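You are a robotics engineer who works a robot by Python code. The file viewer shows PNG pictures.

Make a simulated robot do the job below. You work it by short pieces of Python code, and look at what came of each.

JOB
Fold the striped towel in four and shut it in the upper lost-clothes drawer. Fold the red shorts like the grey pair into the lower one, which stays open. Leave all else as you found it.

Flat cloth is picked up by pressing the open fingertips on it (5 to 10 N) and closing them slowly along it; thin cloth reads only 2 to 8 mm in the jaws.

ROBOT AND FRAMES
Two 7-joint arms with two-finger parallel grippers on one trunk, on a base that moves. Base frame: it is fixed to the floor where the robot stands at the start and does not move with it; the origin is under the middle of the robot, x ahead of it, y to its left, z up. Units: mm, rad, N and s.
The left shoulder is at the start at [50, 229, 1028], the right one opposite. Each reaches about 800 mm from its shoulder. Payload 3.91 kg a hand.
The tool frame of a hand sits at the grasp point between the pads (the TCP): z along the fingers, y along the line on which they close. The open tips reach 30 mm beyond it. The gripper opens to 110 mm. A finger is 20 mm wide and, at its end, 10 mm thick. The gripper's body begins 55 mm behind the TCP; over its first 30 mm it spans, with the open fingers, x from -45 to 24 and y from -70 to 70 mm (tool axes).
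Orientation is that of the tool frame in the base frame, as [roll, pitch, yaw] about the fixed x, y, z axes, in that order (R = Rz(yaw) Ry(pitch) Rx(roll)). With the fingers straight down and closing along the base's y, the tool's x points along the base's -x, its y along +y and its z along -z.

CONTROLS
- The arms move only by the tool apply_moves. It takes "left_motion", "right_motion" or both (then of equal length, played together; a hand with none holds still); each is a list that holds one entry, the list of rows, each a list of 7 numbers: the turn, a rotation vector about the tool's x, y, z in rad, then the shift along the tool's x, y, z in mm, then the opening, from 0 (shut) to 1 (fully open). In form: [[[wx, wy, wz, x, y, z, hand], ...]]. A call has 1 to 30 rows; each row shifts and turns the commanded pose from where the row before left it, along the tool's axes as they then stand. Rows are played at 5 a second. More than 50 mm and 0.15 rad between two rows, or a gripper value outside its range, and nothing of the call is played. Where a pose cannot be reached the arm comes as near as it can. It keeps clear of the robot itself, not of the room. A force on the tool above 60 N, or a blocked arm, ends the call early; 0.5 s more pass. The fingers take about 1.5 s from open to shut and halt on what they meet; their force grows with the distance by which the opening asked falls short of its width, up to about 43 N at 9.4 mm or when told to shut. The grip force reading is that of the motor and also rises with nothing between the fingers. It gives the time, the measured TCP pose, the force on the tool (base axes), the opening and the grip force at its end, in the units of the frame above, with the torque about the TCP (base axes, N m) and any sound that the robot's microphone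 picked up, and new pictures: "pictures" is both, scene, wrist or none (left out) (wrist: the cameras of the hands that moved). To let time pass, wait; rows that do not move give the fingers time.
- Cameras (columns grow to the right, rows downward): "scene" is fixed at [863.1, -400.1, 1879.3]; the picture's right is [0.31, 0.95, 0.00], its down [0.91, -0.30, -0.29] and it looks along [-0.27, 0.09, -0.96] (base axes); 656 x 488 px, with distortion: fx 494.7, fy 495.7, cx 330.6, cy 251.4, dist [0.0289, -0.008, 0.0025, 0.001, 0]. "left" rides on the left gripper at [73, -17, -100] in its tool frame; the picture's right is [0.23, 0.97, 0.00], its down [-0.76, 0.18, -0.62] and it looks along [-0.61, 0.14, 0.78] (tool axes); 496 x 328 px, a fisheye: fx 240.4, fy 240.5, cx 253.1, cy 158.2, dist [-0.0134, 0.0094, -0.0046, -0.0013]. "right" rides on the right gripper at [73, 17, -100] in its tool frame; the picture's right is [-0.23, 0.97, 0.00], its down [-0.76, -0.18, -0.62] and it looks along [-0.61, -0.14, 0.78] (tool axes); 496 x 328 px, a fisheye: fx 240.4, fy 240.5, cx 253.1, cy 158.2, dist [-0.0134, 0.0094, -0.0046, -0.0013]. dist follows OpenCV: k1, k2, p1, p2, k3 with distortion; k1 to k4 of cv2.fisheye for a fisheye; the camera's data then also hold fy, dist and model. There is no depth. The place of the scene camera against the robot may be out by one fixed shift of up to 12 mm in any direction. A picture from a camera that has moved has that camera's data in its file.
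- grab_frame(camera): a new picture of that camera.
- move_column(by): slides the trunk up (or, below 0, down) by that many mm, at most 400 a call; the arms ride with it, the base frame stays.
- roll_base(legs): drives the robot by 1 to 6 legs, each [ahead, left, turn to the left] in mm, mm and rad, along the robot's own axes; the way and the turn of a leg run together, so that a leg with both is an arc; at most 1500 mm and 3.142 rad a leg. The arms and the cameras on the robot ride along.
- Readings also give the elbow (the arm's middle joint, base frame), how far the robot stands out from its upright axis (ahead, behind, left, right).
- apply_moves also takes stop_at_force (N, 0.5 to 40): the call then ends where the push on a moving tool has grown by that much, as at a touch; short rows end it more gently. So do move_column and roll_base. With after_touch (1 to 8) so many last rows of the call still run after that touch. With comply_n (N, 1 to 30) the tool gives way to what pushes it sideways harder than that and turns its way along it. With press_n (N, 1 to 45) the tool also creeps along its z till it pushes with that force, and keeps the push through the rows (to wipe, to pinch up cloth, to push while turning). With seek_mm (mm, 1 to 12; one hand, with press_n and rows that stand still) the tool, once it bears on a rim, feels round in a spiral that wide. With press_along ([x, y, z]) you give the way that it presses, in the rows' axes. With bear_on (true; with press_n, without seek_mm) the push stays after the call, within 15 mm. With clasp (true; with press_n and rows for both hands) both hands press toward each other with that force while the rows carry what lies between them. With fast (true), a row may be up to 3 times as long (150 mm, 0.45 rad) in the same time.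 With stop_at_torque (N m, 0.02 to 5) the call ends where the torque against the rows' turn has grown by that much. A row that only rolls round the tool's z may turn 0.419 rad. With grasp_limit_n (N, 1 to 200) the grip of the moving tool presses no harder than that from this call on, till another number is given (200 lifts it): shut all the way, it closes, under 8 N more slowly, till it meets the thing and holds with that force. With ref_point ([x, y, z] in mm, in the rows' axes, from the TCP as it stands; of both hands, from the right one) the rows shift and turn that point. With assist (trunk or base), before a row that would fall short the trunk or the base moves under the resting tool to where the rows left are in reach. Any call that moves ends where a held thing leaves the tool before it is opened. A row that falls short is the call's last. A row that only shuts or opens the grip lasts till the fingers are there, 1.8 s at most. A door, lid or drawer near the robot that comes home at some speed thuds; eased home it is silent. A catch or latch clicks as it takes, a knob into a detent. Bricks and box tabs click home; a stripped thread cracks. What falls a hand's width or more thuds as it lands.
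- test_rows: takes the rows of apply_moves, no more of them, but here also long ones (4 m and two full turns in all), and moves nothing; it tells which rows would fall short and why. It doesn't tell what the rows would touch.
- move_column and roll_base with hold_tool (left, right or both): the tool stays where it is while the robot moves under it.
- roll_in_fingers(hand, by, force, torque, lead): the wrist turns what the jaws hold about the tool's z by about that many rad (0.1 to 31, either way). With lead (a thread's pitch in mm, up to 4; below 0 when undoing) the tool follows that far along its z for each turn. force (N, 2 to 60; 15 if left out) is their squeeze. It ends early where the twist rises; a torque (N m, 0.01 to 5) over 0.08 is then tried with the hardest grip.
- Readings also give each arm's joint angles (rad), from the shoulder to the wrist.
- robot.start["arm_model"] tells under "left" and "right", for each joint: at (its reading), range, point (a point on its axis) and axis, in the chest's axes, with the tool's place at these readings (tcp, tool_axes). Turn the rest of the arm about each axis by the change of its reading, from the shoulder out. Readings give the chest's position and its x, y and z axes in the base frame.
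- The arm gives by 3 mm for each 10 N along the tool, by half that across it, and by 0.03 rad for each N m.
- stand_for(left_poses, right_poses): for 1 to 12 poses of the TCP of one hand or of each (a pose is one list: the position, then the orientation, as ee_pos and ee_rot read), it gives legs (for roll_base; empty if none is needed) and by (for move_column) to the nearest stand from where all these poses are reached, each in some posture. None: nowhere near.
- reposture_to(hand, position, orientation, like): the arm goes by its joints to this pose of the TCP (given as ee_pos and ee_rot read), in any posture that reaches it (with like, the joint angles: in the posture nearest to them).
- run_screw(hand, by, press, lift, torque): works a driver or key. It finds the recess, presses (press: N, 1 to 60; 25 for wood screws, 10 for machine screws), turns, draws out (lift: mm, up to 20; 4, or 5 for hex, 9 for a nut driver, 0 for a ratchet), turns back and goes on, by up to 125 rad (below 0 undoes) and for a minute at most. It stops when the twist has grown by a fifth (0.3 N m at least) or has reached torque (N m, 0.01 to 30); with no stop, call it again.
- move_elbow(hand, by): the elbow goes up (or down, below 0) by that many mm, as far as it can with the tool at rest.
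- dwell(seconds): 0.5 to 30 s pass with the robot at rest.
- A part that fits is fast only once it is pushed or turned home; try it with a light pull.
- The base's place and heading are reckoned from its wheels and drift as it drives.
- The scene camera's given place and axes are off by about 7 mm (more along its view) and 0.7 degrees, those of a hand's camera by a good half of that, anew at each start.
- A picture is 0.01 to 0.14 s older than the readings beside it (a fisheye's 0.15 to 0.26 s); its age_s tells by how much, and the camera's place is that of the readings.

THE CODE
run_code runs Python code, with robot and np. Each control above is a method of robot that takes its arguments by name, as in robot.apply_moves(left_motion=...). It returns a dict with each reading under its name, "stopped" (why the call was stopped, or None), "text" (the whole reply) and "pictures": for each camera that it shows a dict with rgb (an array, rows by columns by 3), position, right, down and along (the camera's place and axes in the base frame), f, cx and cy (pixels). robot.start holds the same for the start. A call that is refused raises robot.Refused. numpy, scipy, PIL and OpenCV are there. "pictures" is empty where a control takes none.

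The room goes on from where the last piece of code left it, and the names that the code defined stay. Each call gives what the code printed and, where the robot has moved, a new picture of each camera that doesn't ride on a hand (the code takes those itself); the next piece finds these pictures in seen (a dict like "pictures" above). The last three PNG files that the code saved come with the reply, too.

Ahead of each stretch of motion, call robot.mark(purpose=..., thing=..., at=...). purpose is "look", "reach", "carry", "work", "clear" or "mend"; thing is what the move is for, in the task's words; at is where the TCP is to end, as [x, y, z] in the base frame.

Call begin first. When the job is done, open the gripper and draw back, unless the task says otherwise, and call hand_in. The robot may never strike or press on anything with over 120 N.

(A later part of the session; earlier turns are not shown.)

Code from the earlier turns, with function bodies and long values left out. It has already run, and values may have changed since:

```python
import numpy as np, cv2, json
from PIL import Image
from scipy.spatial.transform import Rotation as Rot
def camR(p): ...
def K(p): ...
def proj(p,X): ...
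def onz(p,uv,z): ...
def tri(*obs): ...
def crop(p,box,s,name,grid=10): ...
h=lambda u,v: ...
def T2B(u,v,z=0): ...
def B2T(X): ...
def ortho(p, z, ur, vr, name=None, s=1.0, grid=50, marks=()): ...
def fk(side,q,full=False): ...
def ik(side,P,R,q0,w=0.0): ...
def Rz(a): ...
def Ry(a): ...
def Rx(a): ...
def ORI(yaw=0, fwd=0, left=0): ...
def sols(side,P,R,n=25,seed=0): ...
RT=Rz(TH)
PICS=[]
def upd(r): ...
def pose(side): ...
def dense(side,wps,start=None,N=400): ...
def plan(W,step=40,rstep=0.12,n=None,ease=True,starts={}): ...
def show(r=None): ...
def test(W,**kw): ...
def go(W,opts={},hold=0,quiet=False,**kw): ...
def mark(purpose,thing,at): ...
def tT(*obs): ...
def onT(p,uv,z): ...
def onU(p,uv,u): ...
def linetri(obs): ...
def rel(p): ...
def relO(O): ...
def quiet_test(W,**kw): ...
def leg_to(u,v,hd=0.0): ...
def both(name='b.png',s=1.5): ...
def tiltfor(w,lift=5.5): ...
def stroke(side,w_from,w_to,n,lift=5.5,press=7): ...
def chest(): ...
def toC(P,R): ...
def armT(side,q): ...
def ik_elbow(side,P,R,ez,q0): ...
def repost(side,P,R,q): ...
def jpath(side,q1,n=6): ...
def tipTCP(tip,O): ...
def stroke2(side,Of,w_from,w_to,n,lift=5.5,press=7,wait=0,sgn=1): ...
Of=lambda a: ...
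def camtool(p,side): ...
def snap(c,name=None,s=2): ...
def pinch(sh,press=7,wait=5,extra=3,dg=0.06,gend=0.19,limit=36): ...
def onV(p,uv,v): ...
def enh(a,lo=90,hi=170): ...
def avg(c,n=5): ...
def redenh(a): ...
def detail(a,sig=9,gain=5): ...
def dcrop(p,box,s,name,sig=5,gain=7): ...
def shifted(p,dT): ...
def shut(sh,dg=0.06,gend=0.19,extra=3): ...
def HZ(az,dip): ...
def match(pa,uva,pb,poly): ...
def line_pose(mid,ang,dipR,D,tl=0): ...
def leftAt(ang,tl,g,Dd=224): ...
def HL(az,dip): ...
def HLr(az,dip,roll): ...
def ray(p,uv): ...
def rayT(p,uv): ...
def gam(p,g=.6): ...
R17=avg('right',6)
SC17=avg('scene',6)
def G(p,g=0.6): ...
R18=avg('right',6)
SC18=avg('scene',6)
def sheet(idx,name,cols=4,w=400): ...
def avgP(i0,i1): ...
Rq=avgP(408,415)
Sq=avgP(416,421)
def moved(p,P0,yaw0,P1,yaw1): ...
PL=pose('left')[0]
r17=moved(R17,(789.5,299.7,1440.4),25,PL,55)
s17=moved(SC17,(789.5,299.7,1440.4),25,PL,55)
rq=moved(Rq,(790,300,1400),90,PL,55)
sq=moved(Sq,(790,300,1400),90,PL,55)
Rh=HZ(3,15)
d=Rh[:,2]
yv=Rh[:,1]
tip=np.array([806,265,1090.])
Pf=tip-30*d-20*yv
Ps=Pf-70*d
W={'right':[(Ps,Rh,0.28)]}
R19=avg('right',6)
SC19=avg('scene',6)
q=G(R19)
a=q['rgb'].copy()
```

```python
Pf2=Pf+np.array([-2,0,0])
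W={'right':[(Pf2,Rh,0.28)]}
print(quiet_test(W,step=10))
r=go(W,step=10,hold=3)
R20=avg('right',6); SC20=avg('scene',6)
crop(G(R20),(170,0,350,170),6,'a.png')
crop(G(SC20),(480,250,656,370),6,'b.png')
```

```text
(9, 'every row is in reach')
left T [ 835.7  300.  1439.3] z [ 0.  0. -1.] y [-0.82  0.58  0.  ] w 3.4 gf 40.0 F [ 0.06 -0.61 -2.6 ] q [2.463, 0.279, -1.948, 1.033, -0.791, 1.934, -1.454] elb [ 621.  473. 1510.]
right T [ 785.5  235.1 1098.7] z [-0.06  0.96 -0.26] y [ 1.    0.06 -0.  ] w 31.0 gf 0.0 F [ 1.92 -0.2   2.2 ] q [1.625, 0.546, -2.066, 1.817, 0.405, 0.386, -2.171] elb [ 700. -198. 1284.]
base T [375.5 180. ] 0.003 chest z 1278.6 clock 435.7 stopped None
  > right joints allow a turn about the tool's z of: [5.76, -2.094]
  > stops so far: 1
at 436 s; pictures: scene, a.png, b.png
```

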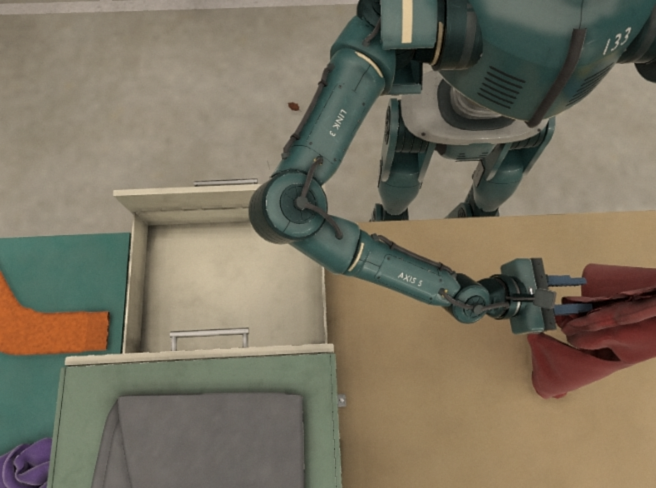

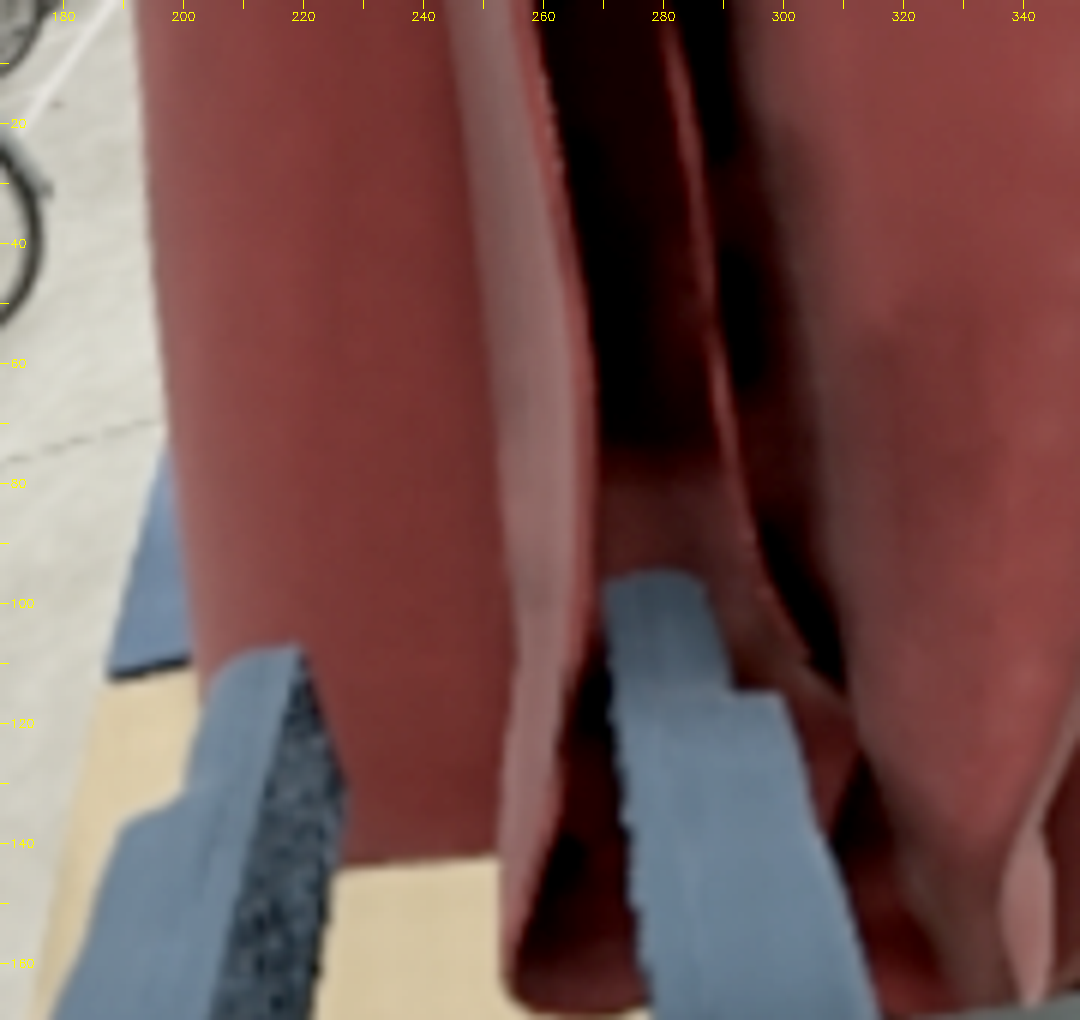

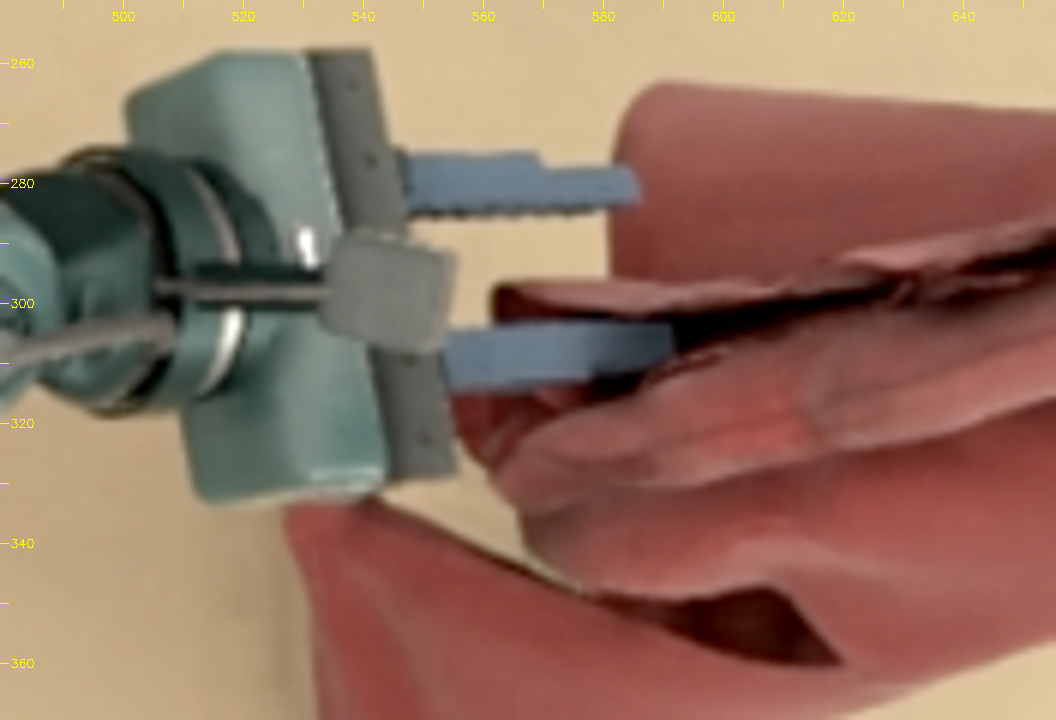

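```python
P1=Pf2+14*d+np.array([0,0,-8]); P2=P1+np.array([-3,-6,-45])
W={'right':[(P1,Rh,0.28),(P2,Rh,0.28)]}
print(quiet_test(W,step=5))
mark('work','red shorts',P2)
r=go(W,opts={'stop_at_force':2.0},step=5,hold=2)
R21=avg('right',6); SC21=avg('scene',6)
crop(G(R21),(170,0,370,190),5,'a.png')
crop(G(SC21),(470,240,656,390),6,'b.png')
```

```text
(16, 'every row is in reach')
left T [ 835.9  299.9 1438.9] z [ 0.  0. -1.] y [-0.82  0.58  0.  ] w 3.4 gf 40.2 F [ 0.25 -0.55 -3.5 ] q [2.461, 0.281, -1.948, 1.035, -0.791, 1.932, -1.452] elb [ 620.  474. 1509.]
right T [ 782.7  246.  1054.2] z [-0.05  0.96 -0.26] y [ 1.    0.05 -0.  ] w 31.0 gf 0.0 F [ 1.89 -0.11  3.2 ] q [1.473, 0.513, -2.021, 1.749, 0.361, 0.361, -2.232] elb [ 702. -189. 1243.]
base T [375.5 180. ] 0.003 chest z 1278.6 clock 439.3 stopped stopped in row 15 (right hand): the force on the tool changed by as much as was asked; the commanded pose now lies on the row's line, as far along as the tool got
  > right joints allow a turn about the tool's z of: [5.76, -1.92]
  > stops so far: 1
  > stopped in row 15 (right hand): the force on the tool changed by as much as was asked; the commanded pose now lies on the row's line, as far along as the tool got
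at 441 s; pictures: scene, a.png, b.png
```

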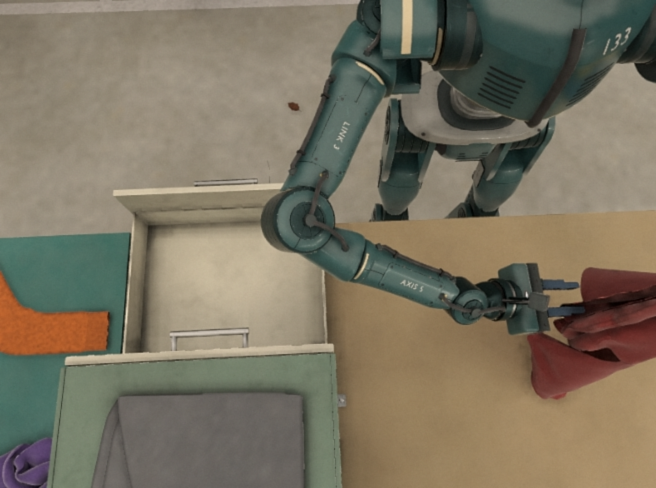

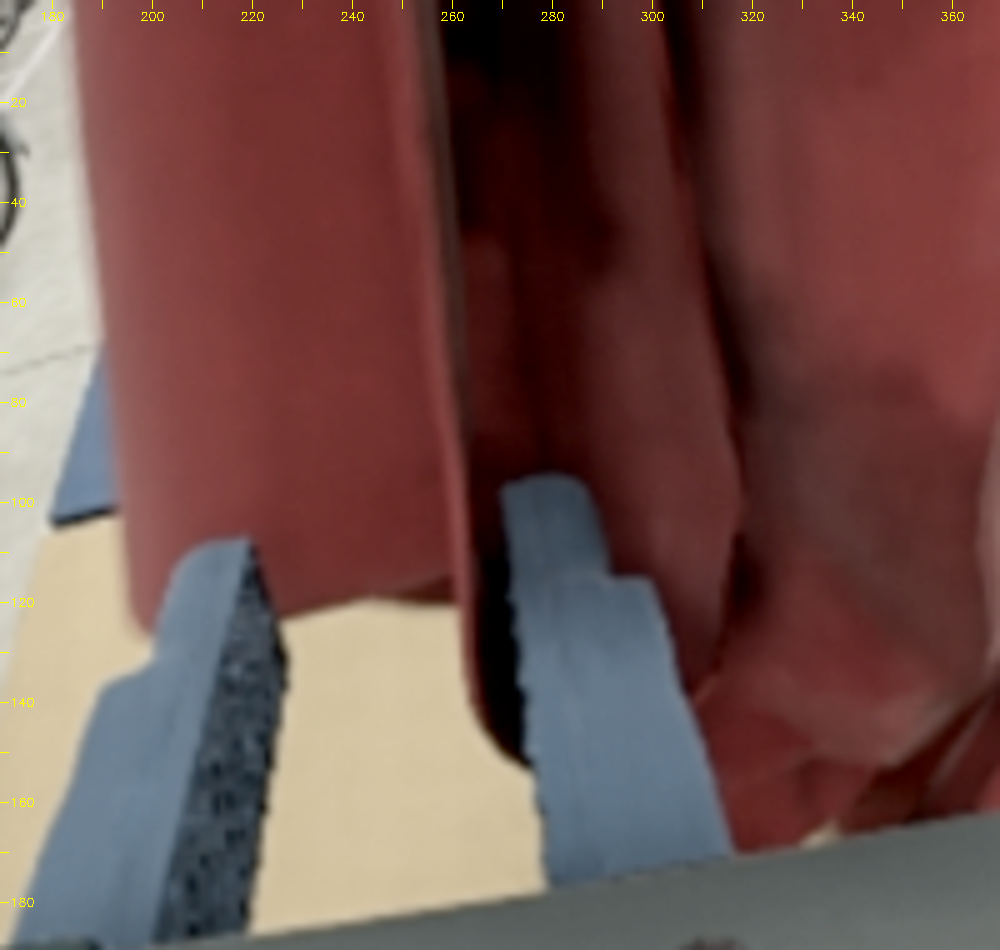

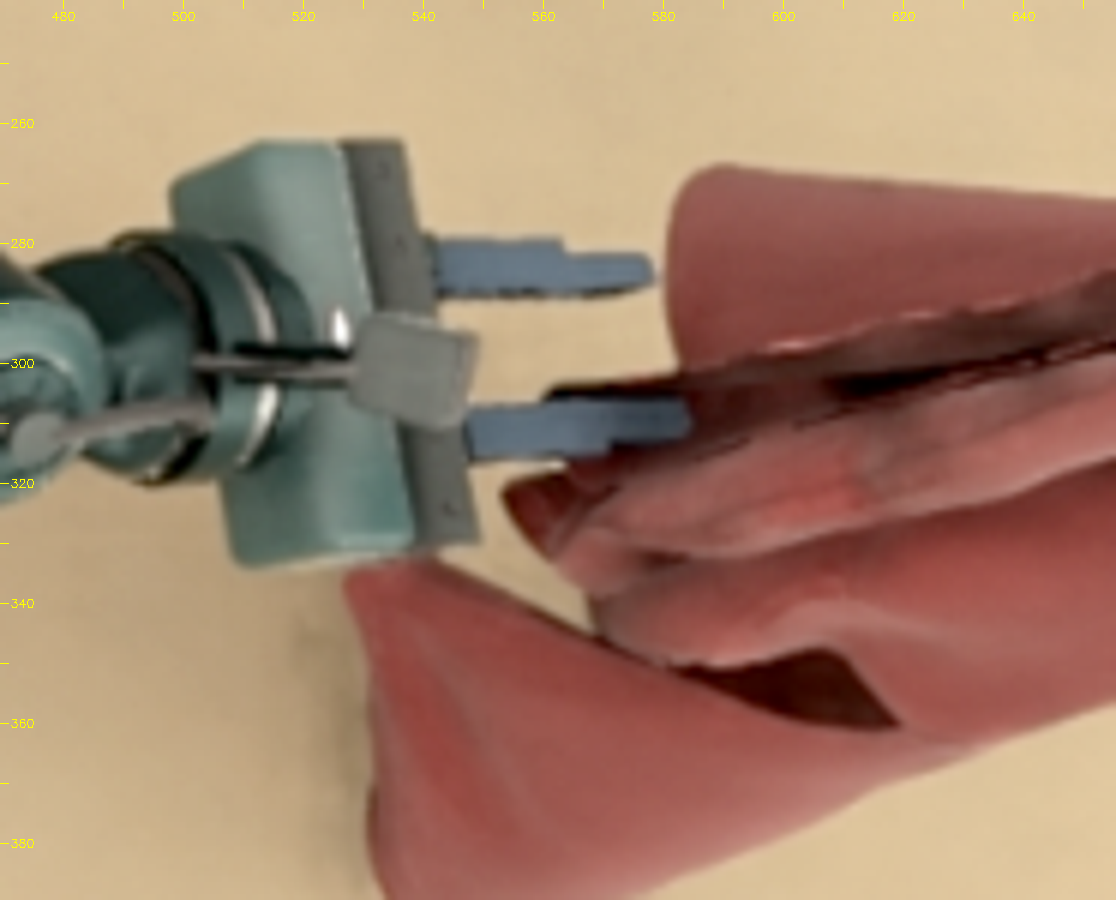

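```python
P,R=pose('right')
for z in [-20,-10,0,10,20,30]:
    print(z,np.round(proj(R21,RT@(P+R@np.array([-10,15.5,z]))),1), np.round(proj(R21,RT@(P+R@np.array([10,15.5,z]))),1))
dcrop(R21,(240,0,380,180),6,'a.png',sig=6,gain=5)
crop(G(R21,0.45),(240,0,380,180),6,'b.png')
L21=avg('left',4); crop(G(L21,0.6),(195,0,335,130),7,'c.png')
```

```text
-20 [[283.1 176.7]] [[276.2 143.8]]
-10 [[281.2 163.5]] [[274.5 131.5]]
0 [[279.6 151.9]] [[273. 121.]]
10 [[278.  141.6]] [[271.7 111.8]]
20 [[276.7 132.4]] [[270.5 103.9]]
30 [[275.4 124.2]] [[269.5  96.9]]
at 441 s; pictures: a.png, b.png, c.png
```

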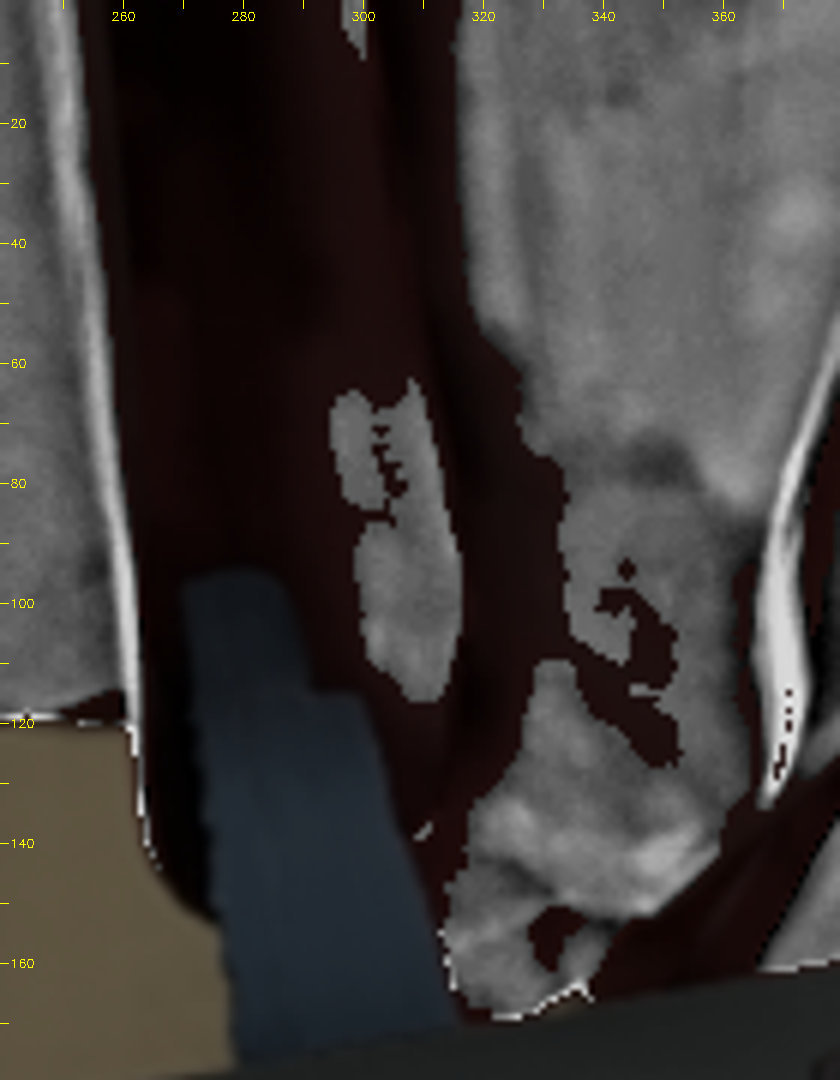

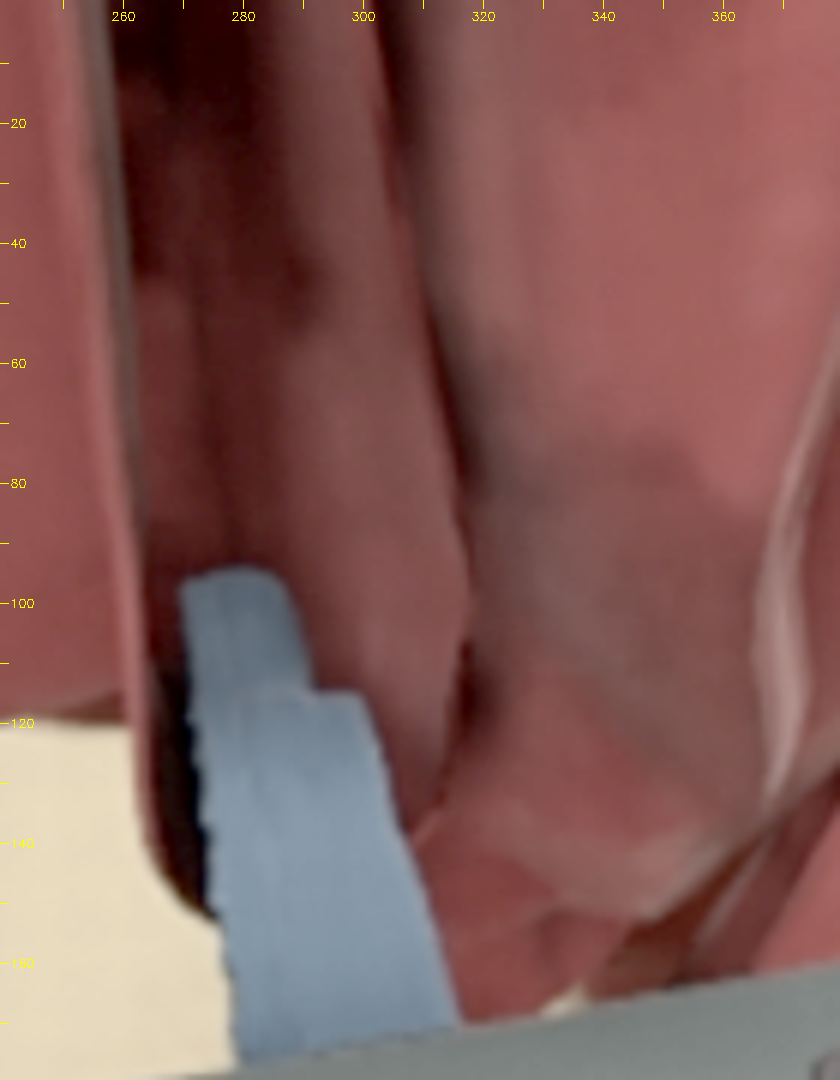

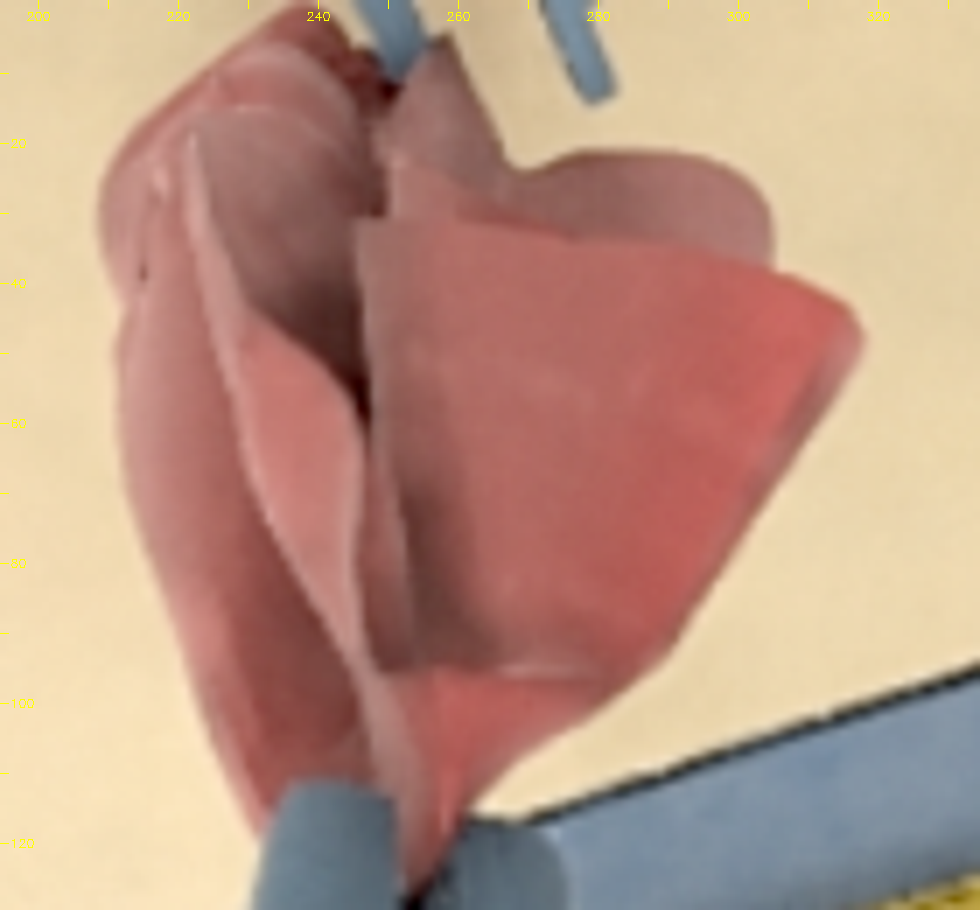

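```python
P,R=pose('right')
P2=P+8*d+np.array([0,0,-10]); P3=P2+np.array([-3,-3,-60])
W={'right':[(P2,Rh,0.28),(P3,Rh,0.28)]}
print(quiet_test(W,step=5))
mark('work','red shorts',P3)
r=go(W,opts={'stop_at_force':4.5},step=5,hold=2)
R22=avg('right',6); SC22=avg('scene',6); L22=avg('left',4)
crop(G(R22,0.5),(170,0,400,190),5,'a.png')
crop(G(SC22),(470,240,656,410),6,'b.png'); crop(G(L22,0.6),(195,0,335,130),7,'c.png')
```

```text
(18, 'every row is in reach')
left T [ 836.2  299.9 1436.2] z [ 0.  0. -1.] y [-0.82  0.58  0.  ] w 3.4 gf 40.6 F [ 0.32 -0.43 -6.4 ] q [2.459, 0.284, -1.948, 1.045, -0.792, 1.925, -1.449] elb [ 621.  475. 1509.]
right T [ 783.3  254.  1046.7] z [-0.05  0.97 -0.25] y [1.   0.06 0.01] w 31.0 gf 0.1 F [1.96 0.02 5.6 ] q [1.436, 0.489, -2.0, 1.717, 0.346, 0.367, -2.248] elb [ 704. -182. 1232.]
base T [375.5 180. ] 0.003 chest z 1278.6 clock 442.1 stopped stopped in row 5 (right hand): the force on the tool changed by as much as was asked; the commanded pose now lies on the row's line, as far along as the tool got
  > right joints allow a turn about the tool's z of: [5.76, -1.92]
  > stops so far: 1
  > stopped in row 5 (right hand): the force on the tool changed by as much as was asked; the commanded pose now lies on the row's line, as far along as the tool got
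at 444 s; pictures: scene, a.png, b.png, c.png
```

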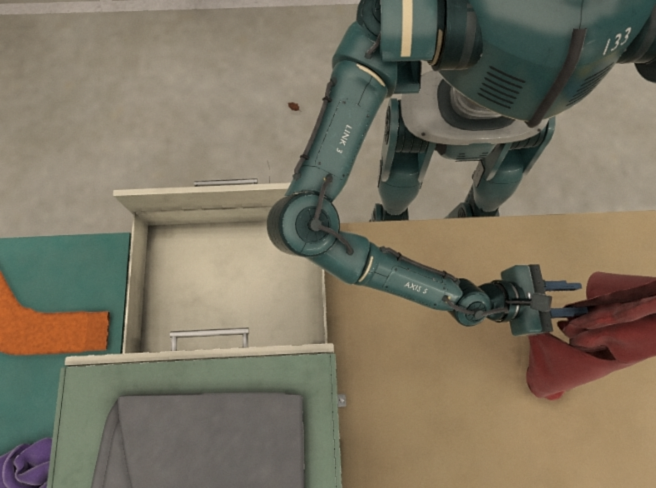

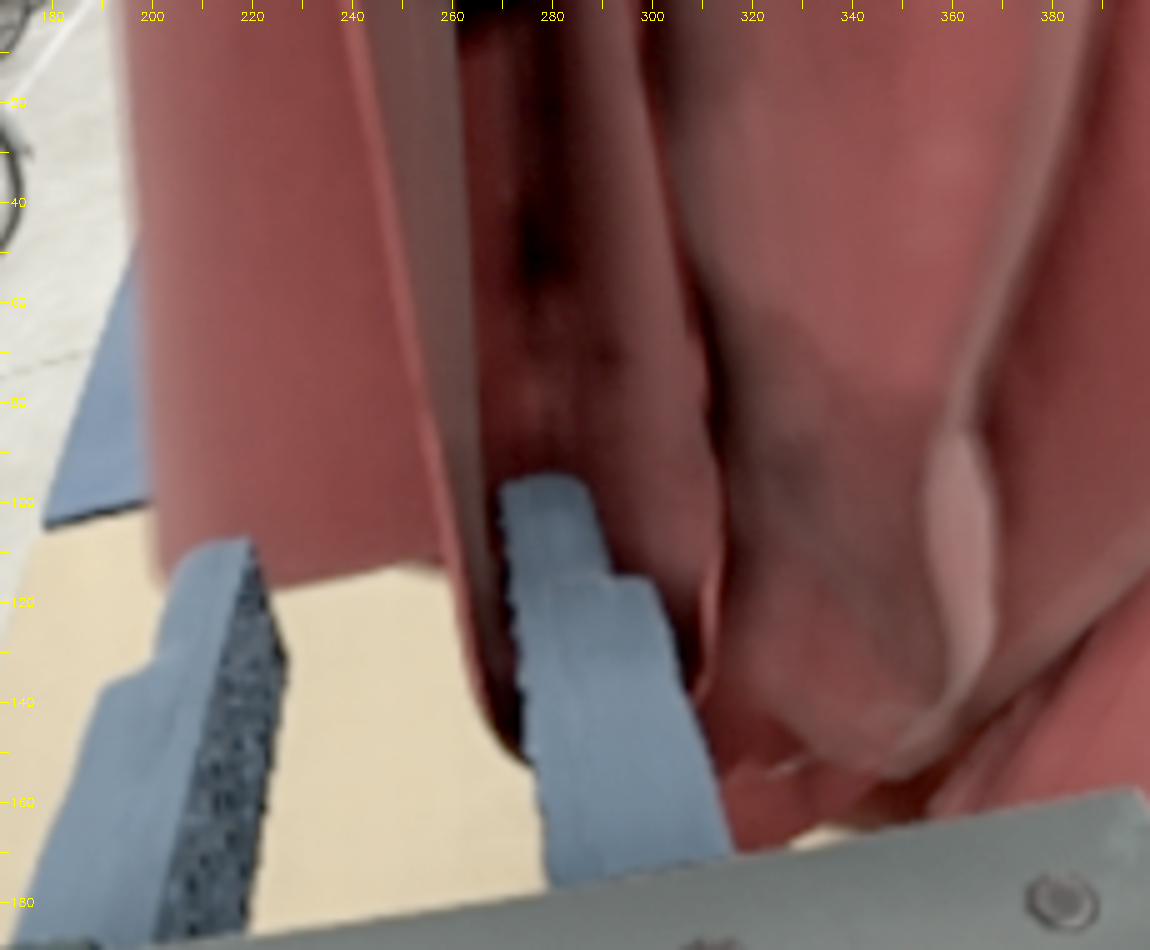

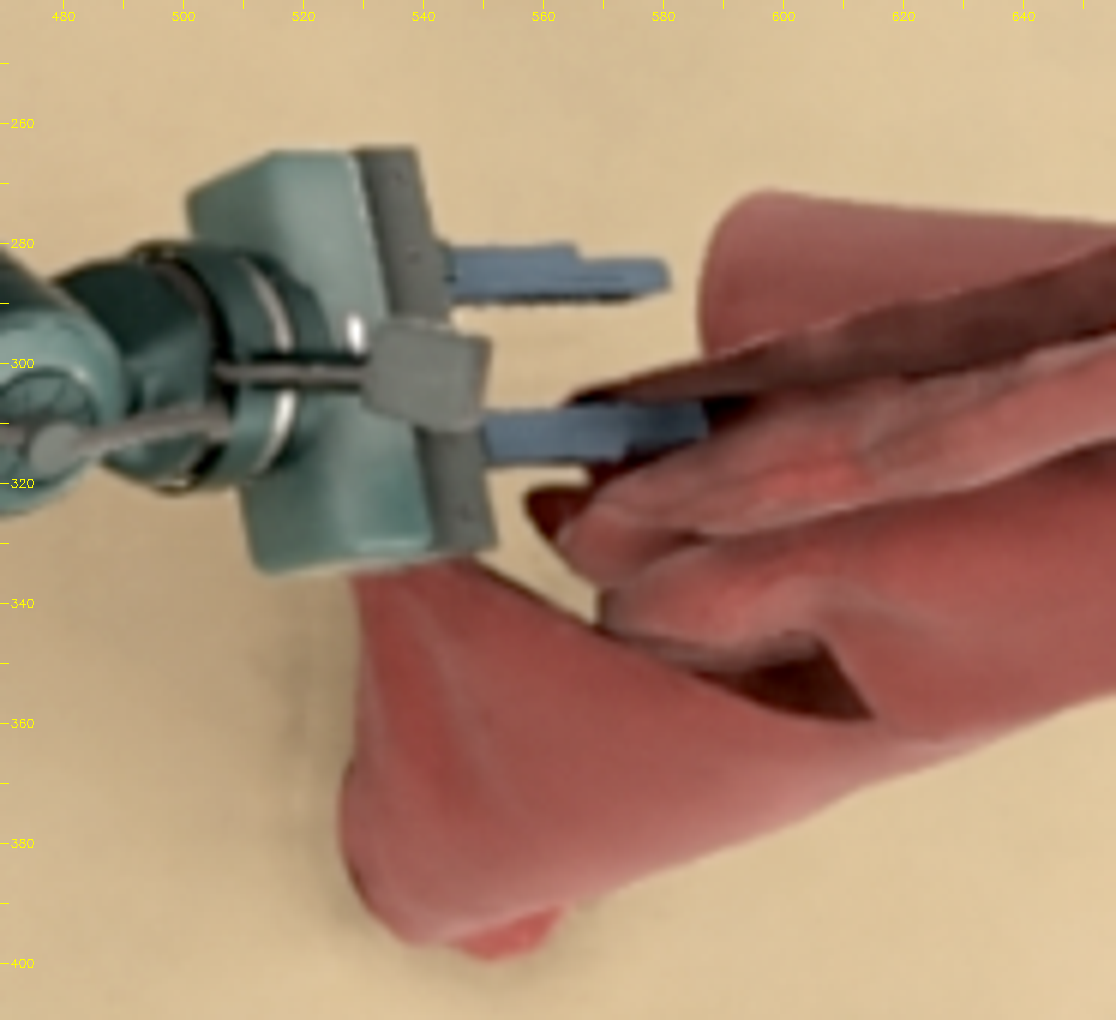

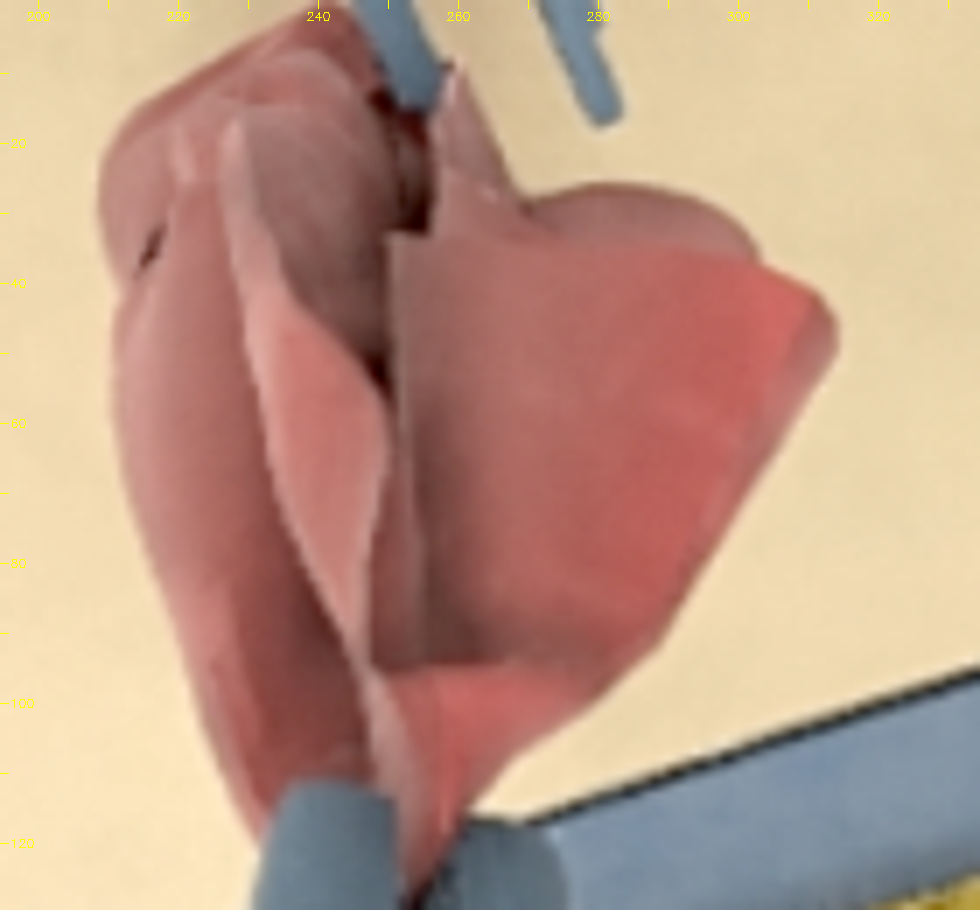

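```python
P,R=pose('right')
mark('reach','red shorts',P+14*R[:,1]+np.array([0,0,4]))
r=shut({'right':14*R[:,1]+np.array([0,0,4])+3*R[:,2]})
R23=avg('right',4)
crop(G(R23,0.5),(150,0,380,190),5,'a.png')
```

```text
left T [ 836.   299.6 1436.6] z [ 0.  0. -1.] y [-0.82  0.58  0.  ] w 3.4 gf 39.9 F [ 0.35 -0.53 -4.9 ] q [2.459, 0.283, -1.95, 1.044, -0.792, 1.927, -1.45] elb [ 621.  474. 1509.]
right T [ 796.9  257.9 1049.9] z [-0.05  0.97 -0.26] y [1.   0.06 0.01] w 2.2 gf 42.9 F [ 1.82 -0.23  4.2 ] q [1.461, 0.457, -2.012, 1.663, 0.342, 0.396, -2.213] elb [ 709. -172. 1239.]
base T [375.5 180. ] 0.003 chest z 1278.6 clock 444.6 stopped None
  > right joints allow a turn about the tool's z of: [5.76, -1.92]
  > stops so far: 1
at 446 s; pictures: scene, a.png
```

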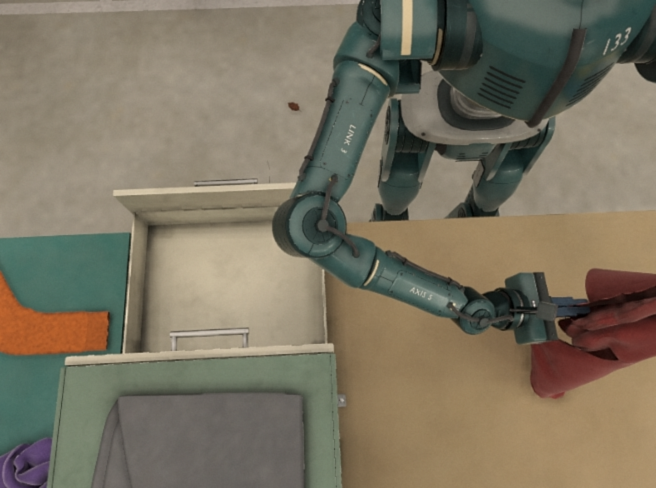

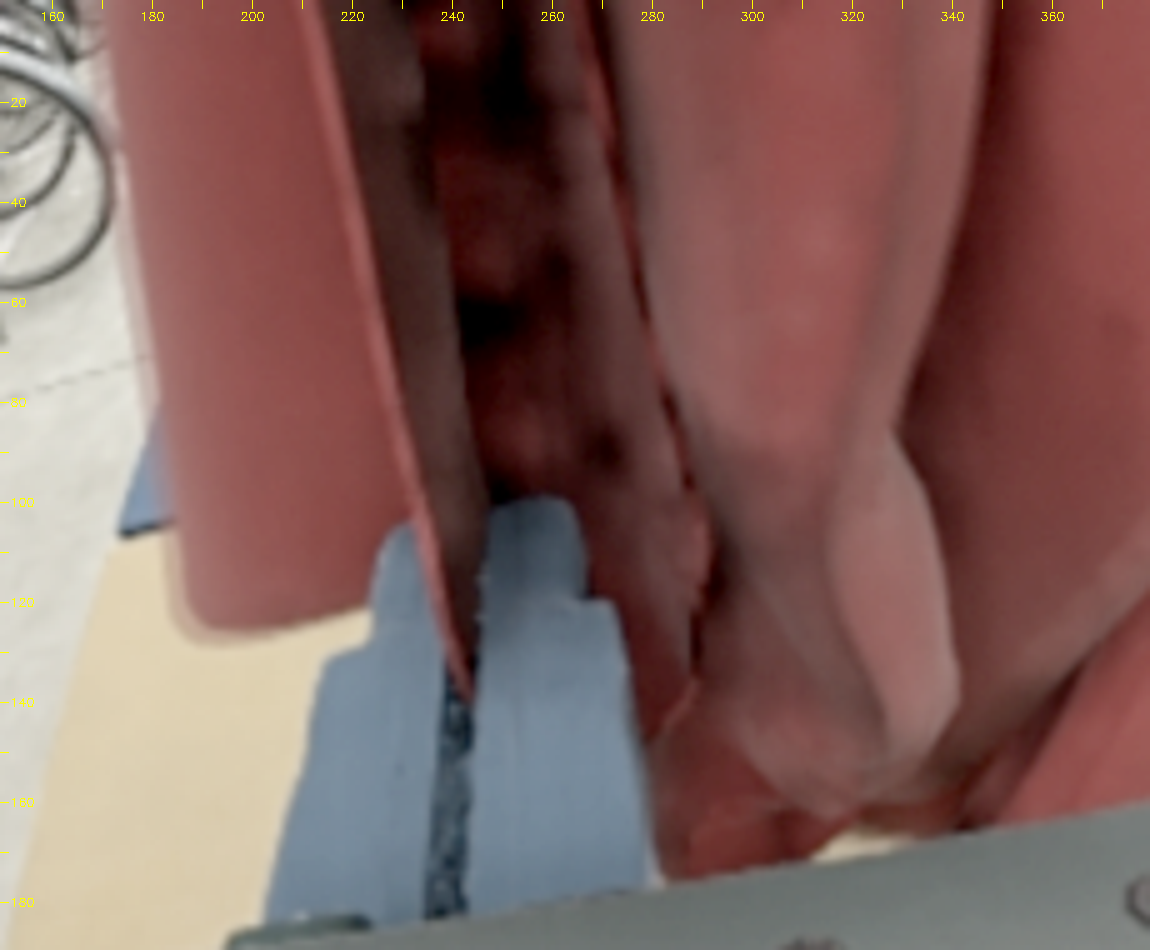

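```python
from scipy.spatial.transform import Slerp
def slerp(R0,R1,t): return Slerp([0,1],Rot.from_matrix([R0,R1]))([t]).as_matrix()[0]
PL,RL=pose('left'); PR,RR=pose('right')
m0=(PL+PR)/2; m1=np.array([760,200,1340.]); e0=(PL-PR)/np.linalg.norm(PL-PR); e1=np.array([0,1.,0])
W={'left':[],'right':[]}
for t in np.linspace(0,1,7)[1:]:
    ang=np.arccos(e0@e1); e=(np.sin((1-t)*ang)*e0+np.sin(t*ang)*e1)/np.sin(ang)
    m=m0+(m1-m0)*t; hd=186 if t<1 else 191
    W['left'].append((m+hd*e,slerp(RL,HL(0,8),t),0)); W['right'].append((m-hd*e,slerp(RR,HZ(0,90),t),0))
print([np.round(w[0]) for w in W['left']]); print([np.round(w[0]) for w in W['right']])
print(quiet_test(W,step=25,rstep=0.1))
```

```text
[array([ 825.,  330., 1433.]), array([ 813.,  357., 1429.]), array([ 801.,  378., 1415.]), array([ 788.,  391., 1395.]), array([ 774.,  394., 1369.]), array([ 760.,  391., 1340.])]
[array([ 789.,  202., 1086.]), array([ 782.,  148., 1122.]), array([ 776.,  101., 1168.]), array([ 770.,   62., 1221.]), array([ 765.,   33., 1279.]), array([ 760.,    9., 1340.])]
(19, 'every row is in reach')
at 446 s; pictures: scene
```

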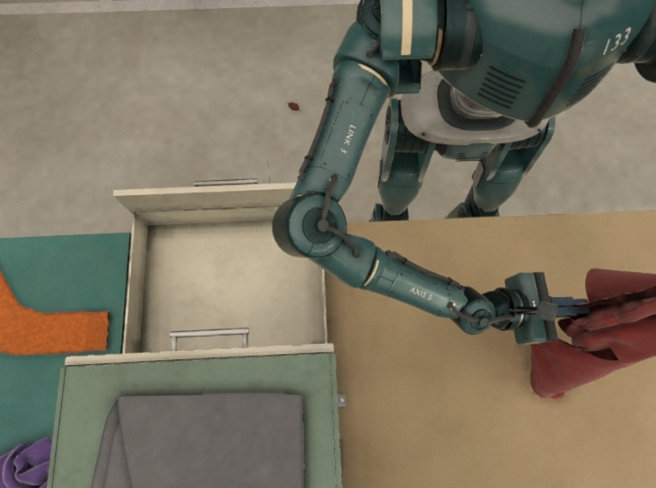

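```python
mark('work','red shorts',(760,200,1340))
r=go(W,step=25,rstep=0.1,hold=5)
SC24=avg('scene',5); L24=avg('left',4); R24=avg('right',4)
crop(G(SC24,0.7),(380,130,656,420),4,'a.png')
im=Image.fromarray(np.hstack([G(L24,.7)['rgb'],G(R24,.7)['rgb']])); im.resize((int(im.width*1.6),int(im.height*1.6)),Image.LANCZOS).save('b.png')
```

```text
left T [ 759.9  390.9 1341.1] z [-0.   -0.99 -0.14] y [-1.  0.  0.] w 3.4 gf 40.4 F [-0.22 -1.1  -1.2 ] q [2.119, 1.381, -1.894, 1.897, -0.086, 1.101, -1.299] elb [ 494.  707. 1313.]
right T [ 759.8    9.9 1339.8] z [-0.01 -0.   -1.  ] y [ 1.   -0.   -0.01] w 2.2 gf 43.2 F [ 0.02  0.32 -0.8 ] q [2.702, 0.564, -2.236, 1.738, -0.684, 1.567, -0.726] elb [ 552. -205. 1518.]
base T [375.5 180. ] 0.003 chest z 1278.6 clock 451.1 stopped None
  > left joints allow a turn about the tool's z of: [1.745, -4.363]
  > right joints allow a turn about the tool's z of: [3.84, -2.618]
  > stops so far: 1
at 456 s; pictures: scene, a.png, b.png
```

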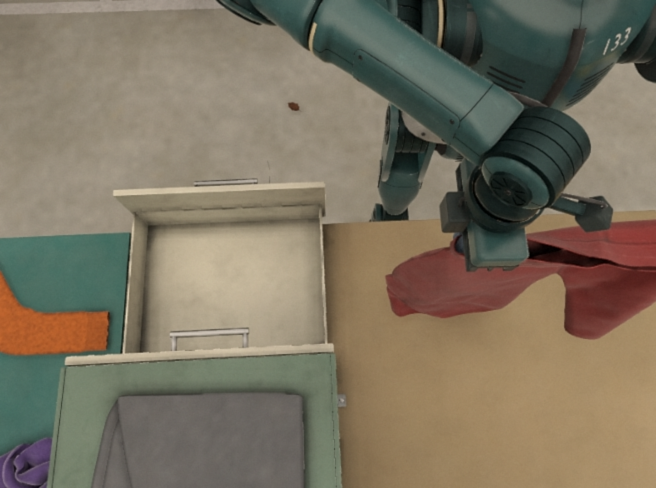

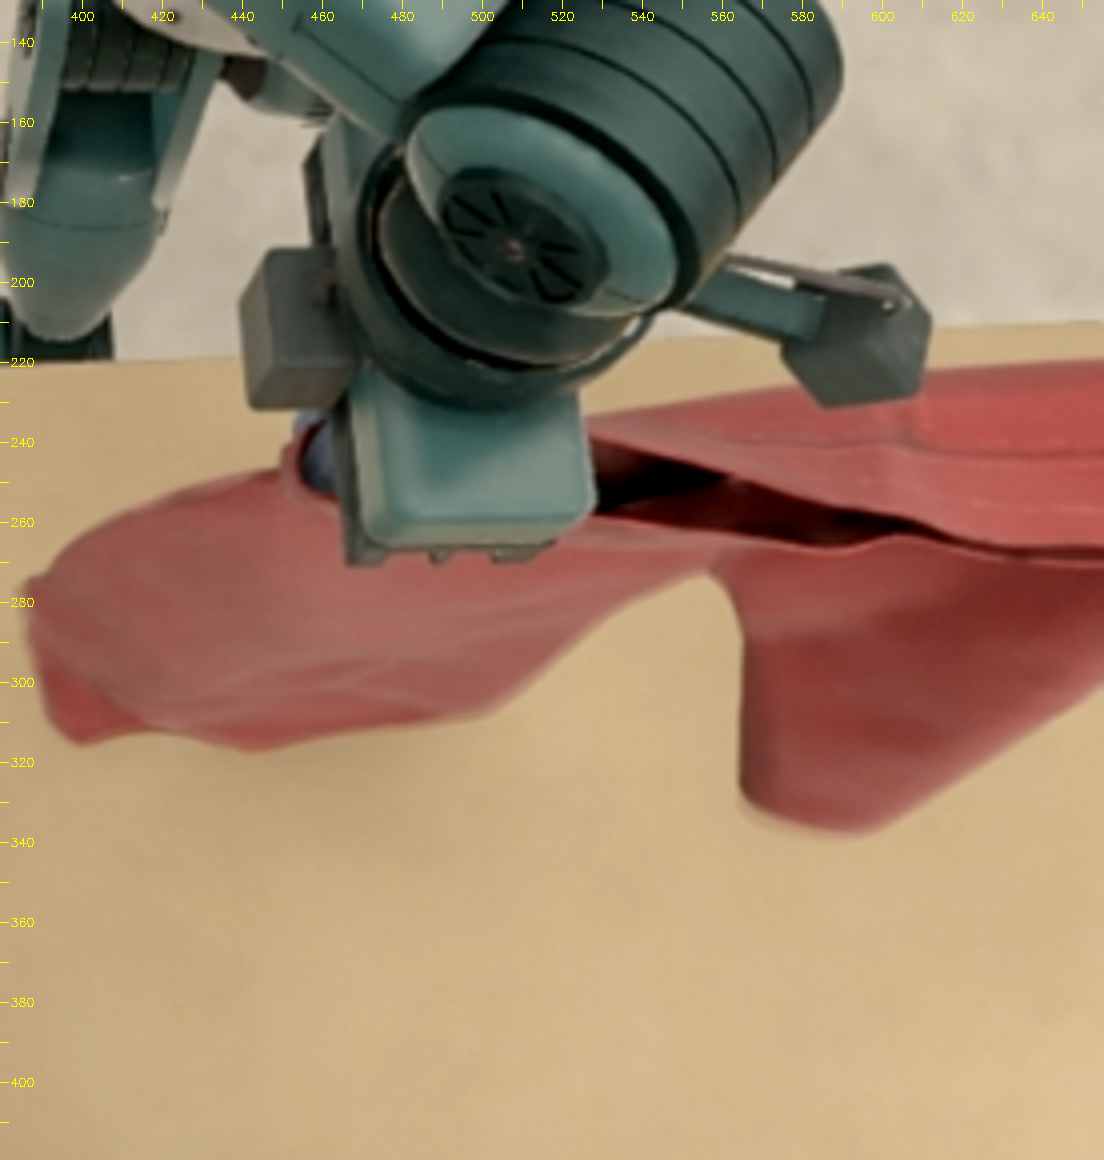

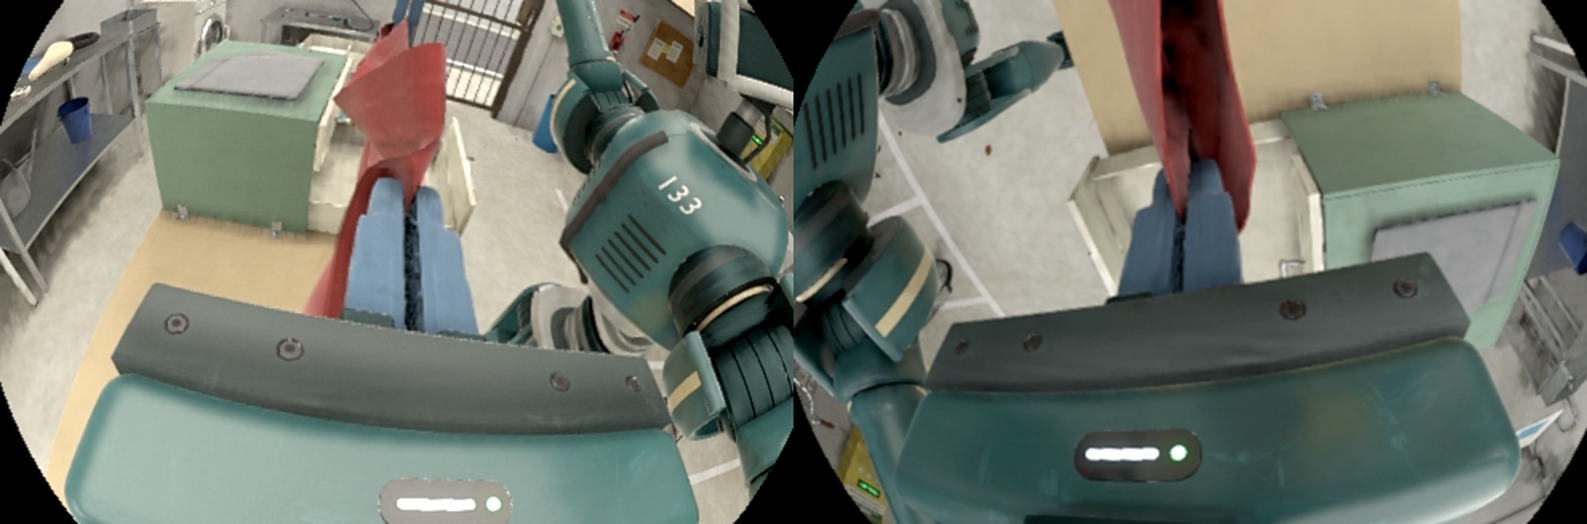

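```python
SC24=avg('scene',8); L24=avg('left',6); R24=avg('right',6)
dcrop(L24,(180,0,310,200),6,'a.png',sig=5,gain=6)
crop(G(L24,0.8),(180,0,310,200),6,'b.png')
dcrop(SC24,(440,200,656,350),6,'c.png',sig=5,gain=6)
print(onT(SC24,(605,264),1330),onT(SC24,(609,240),1320))
```

```text
[ 803.   159.7 1330. ] [ 771.8  176.2 1320. ]
at 456 s; pictures: a.png, b.png, c.png
```

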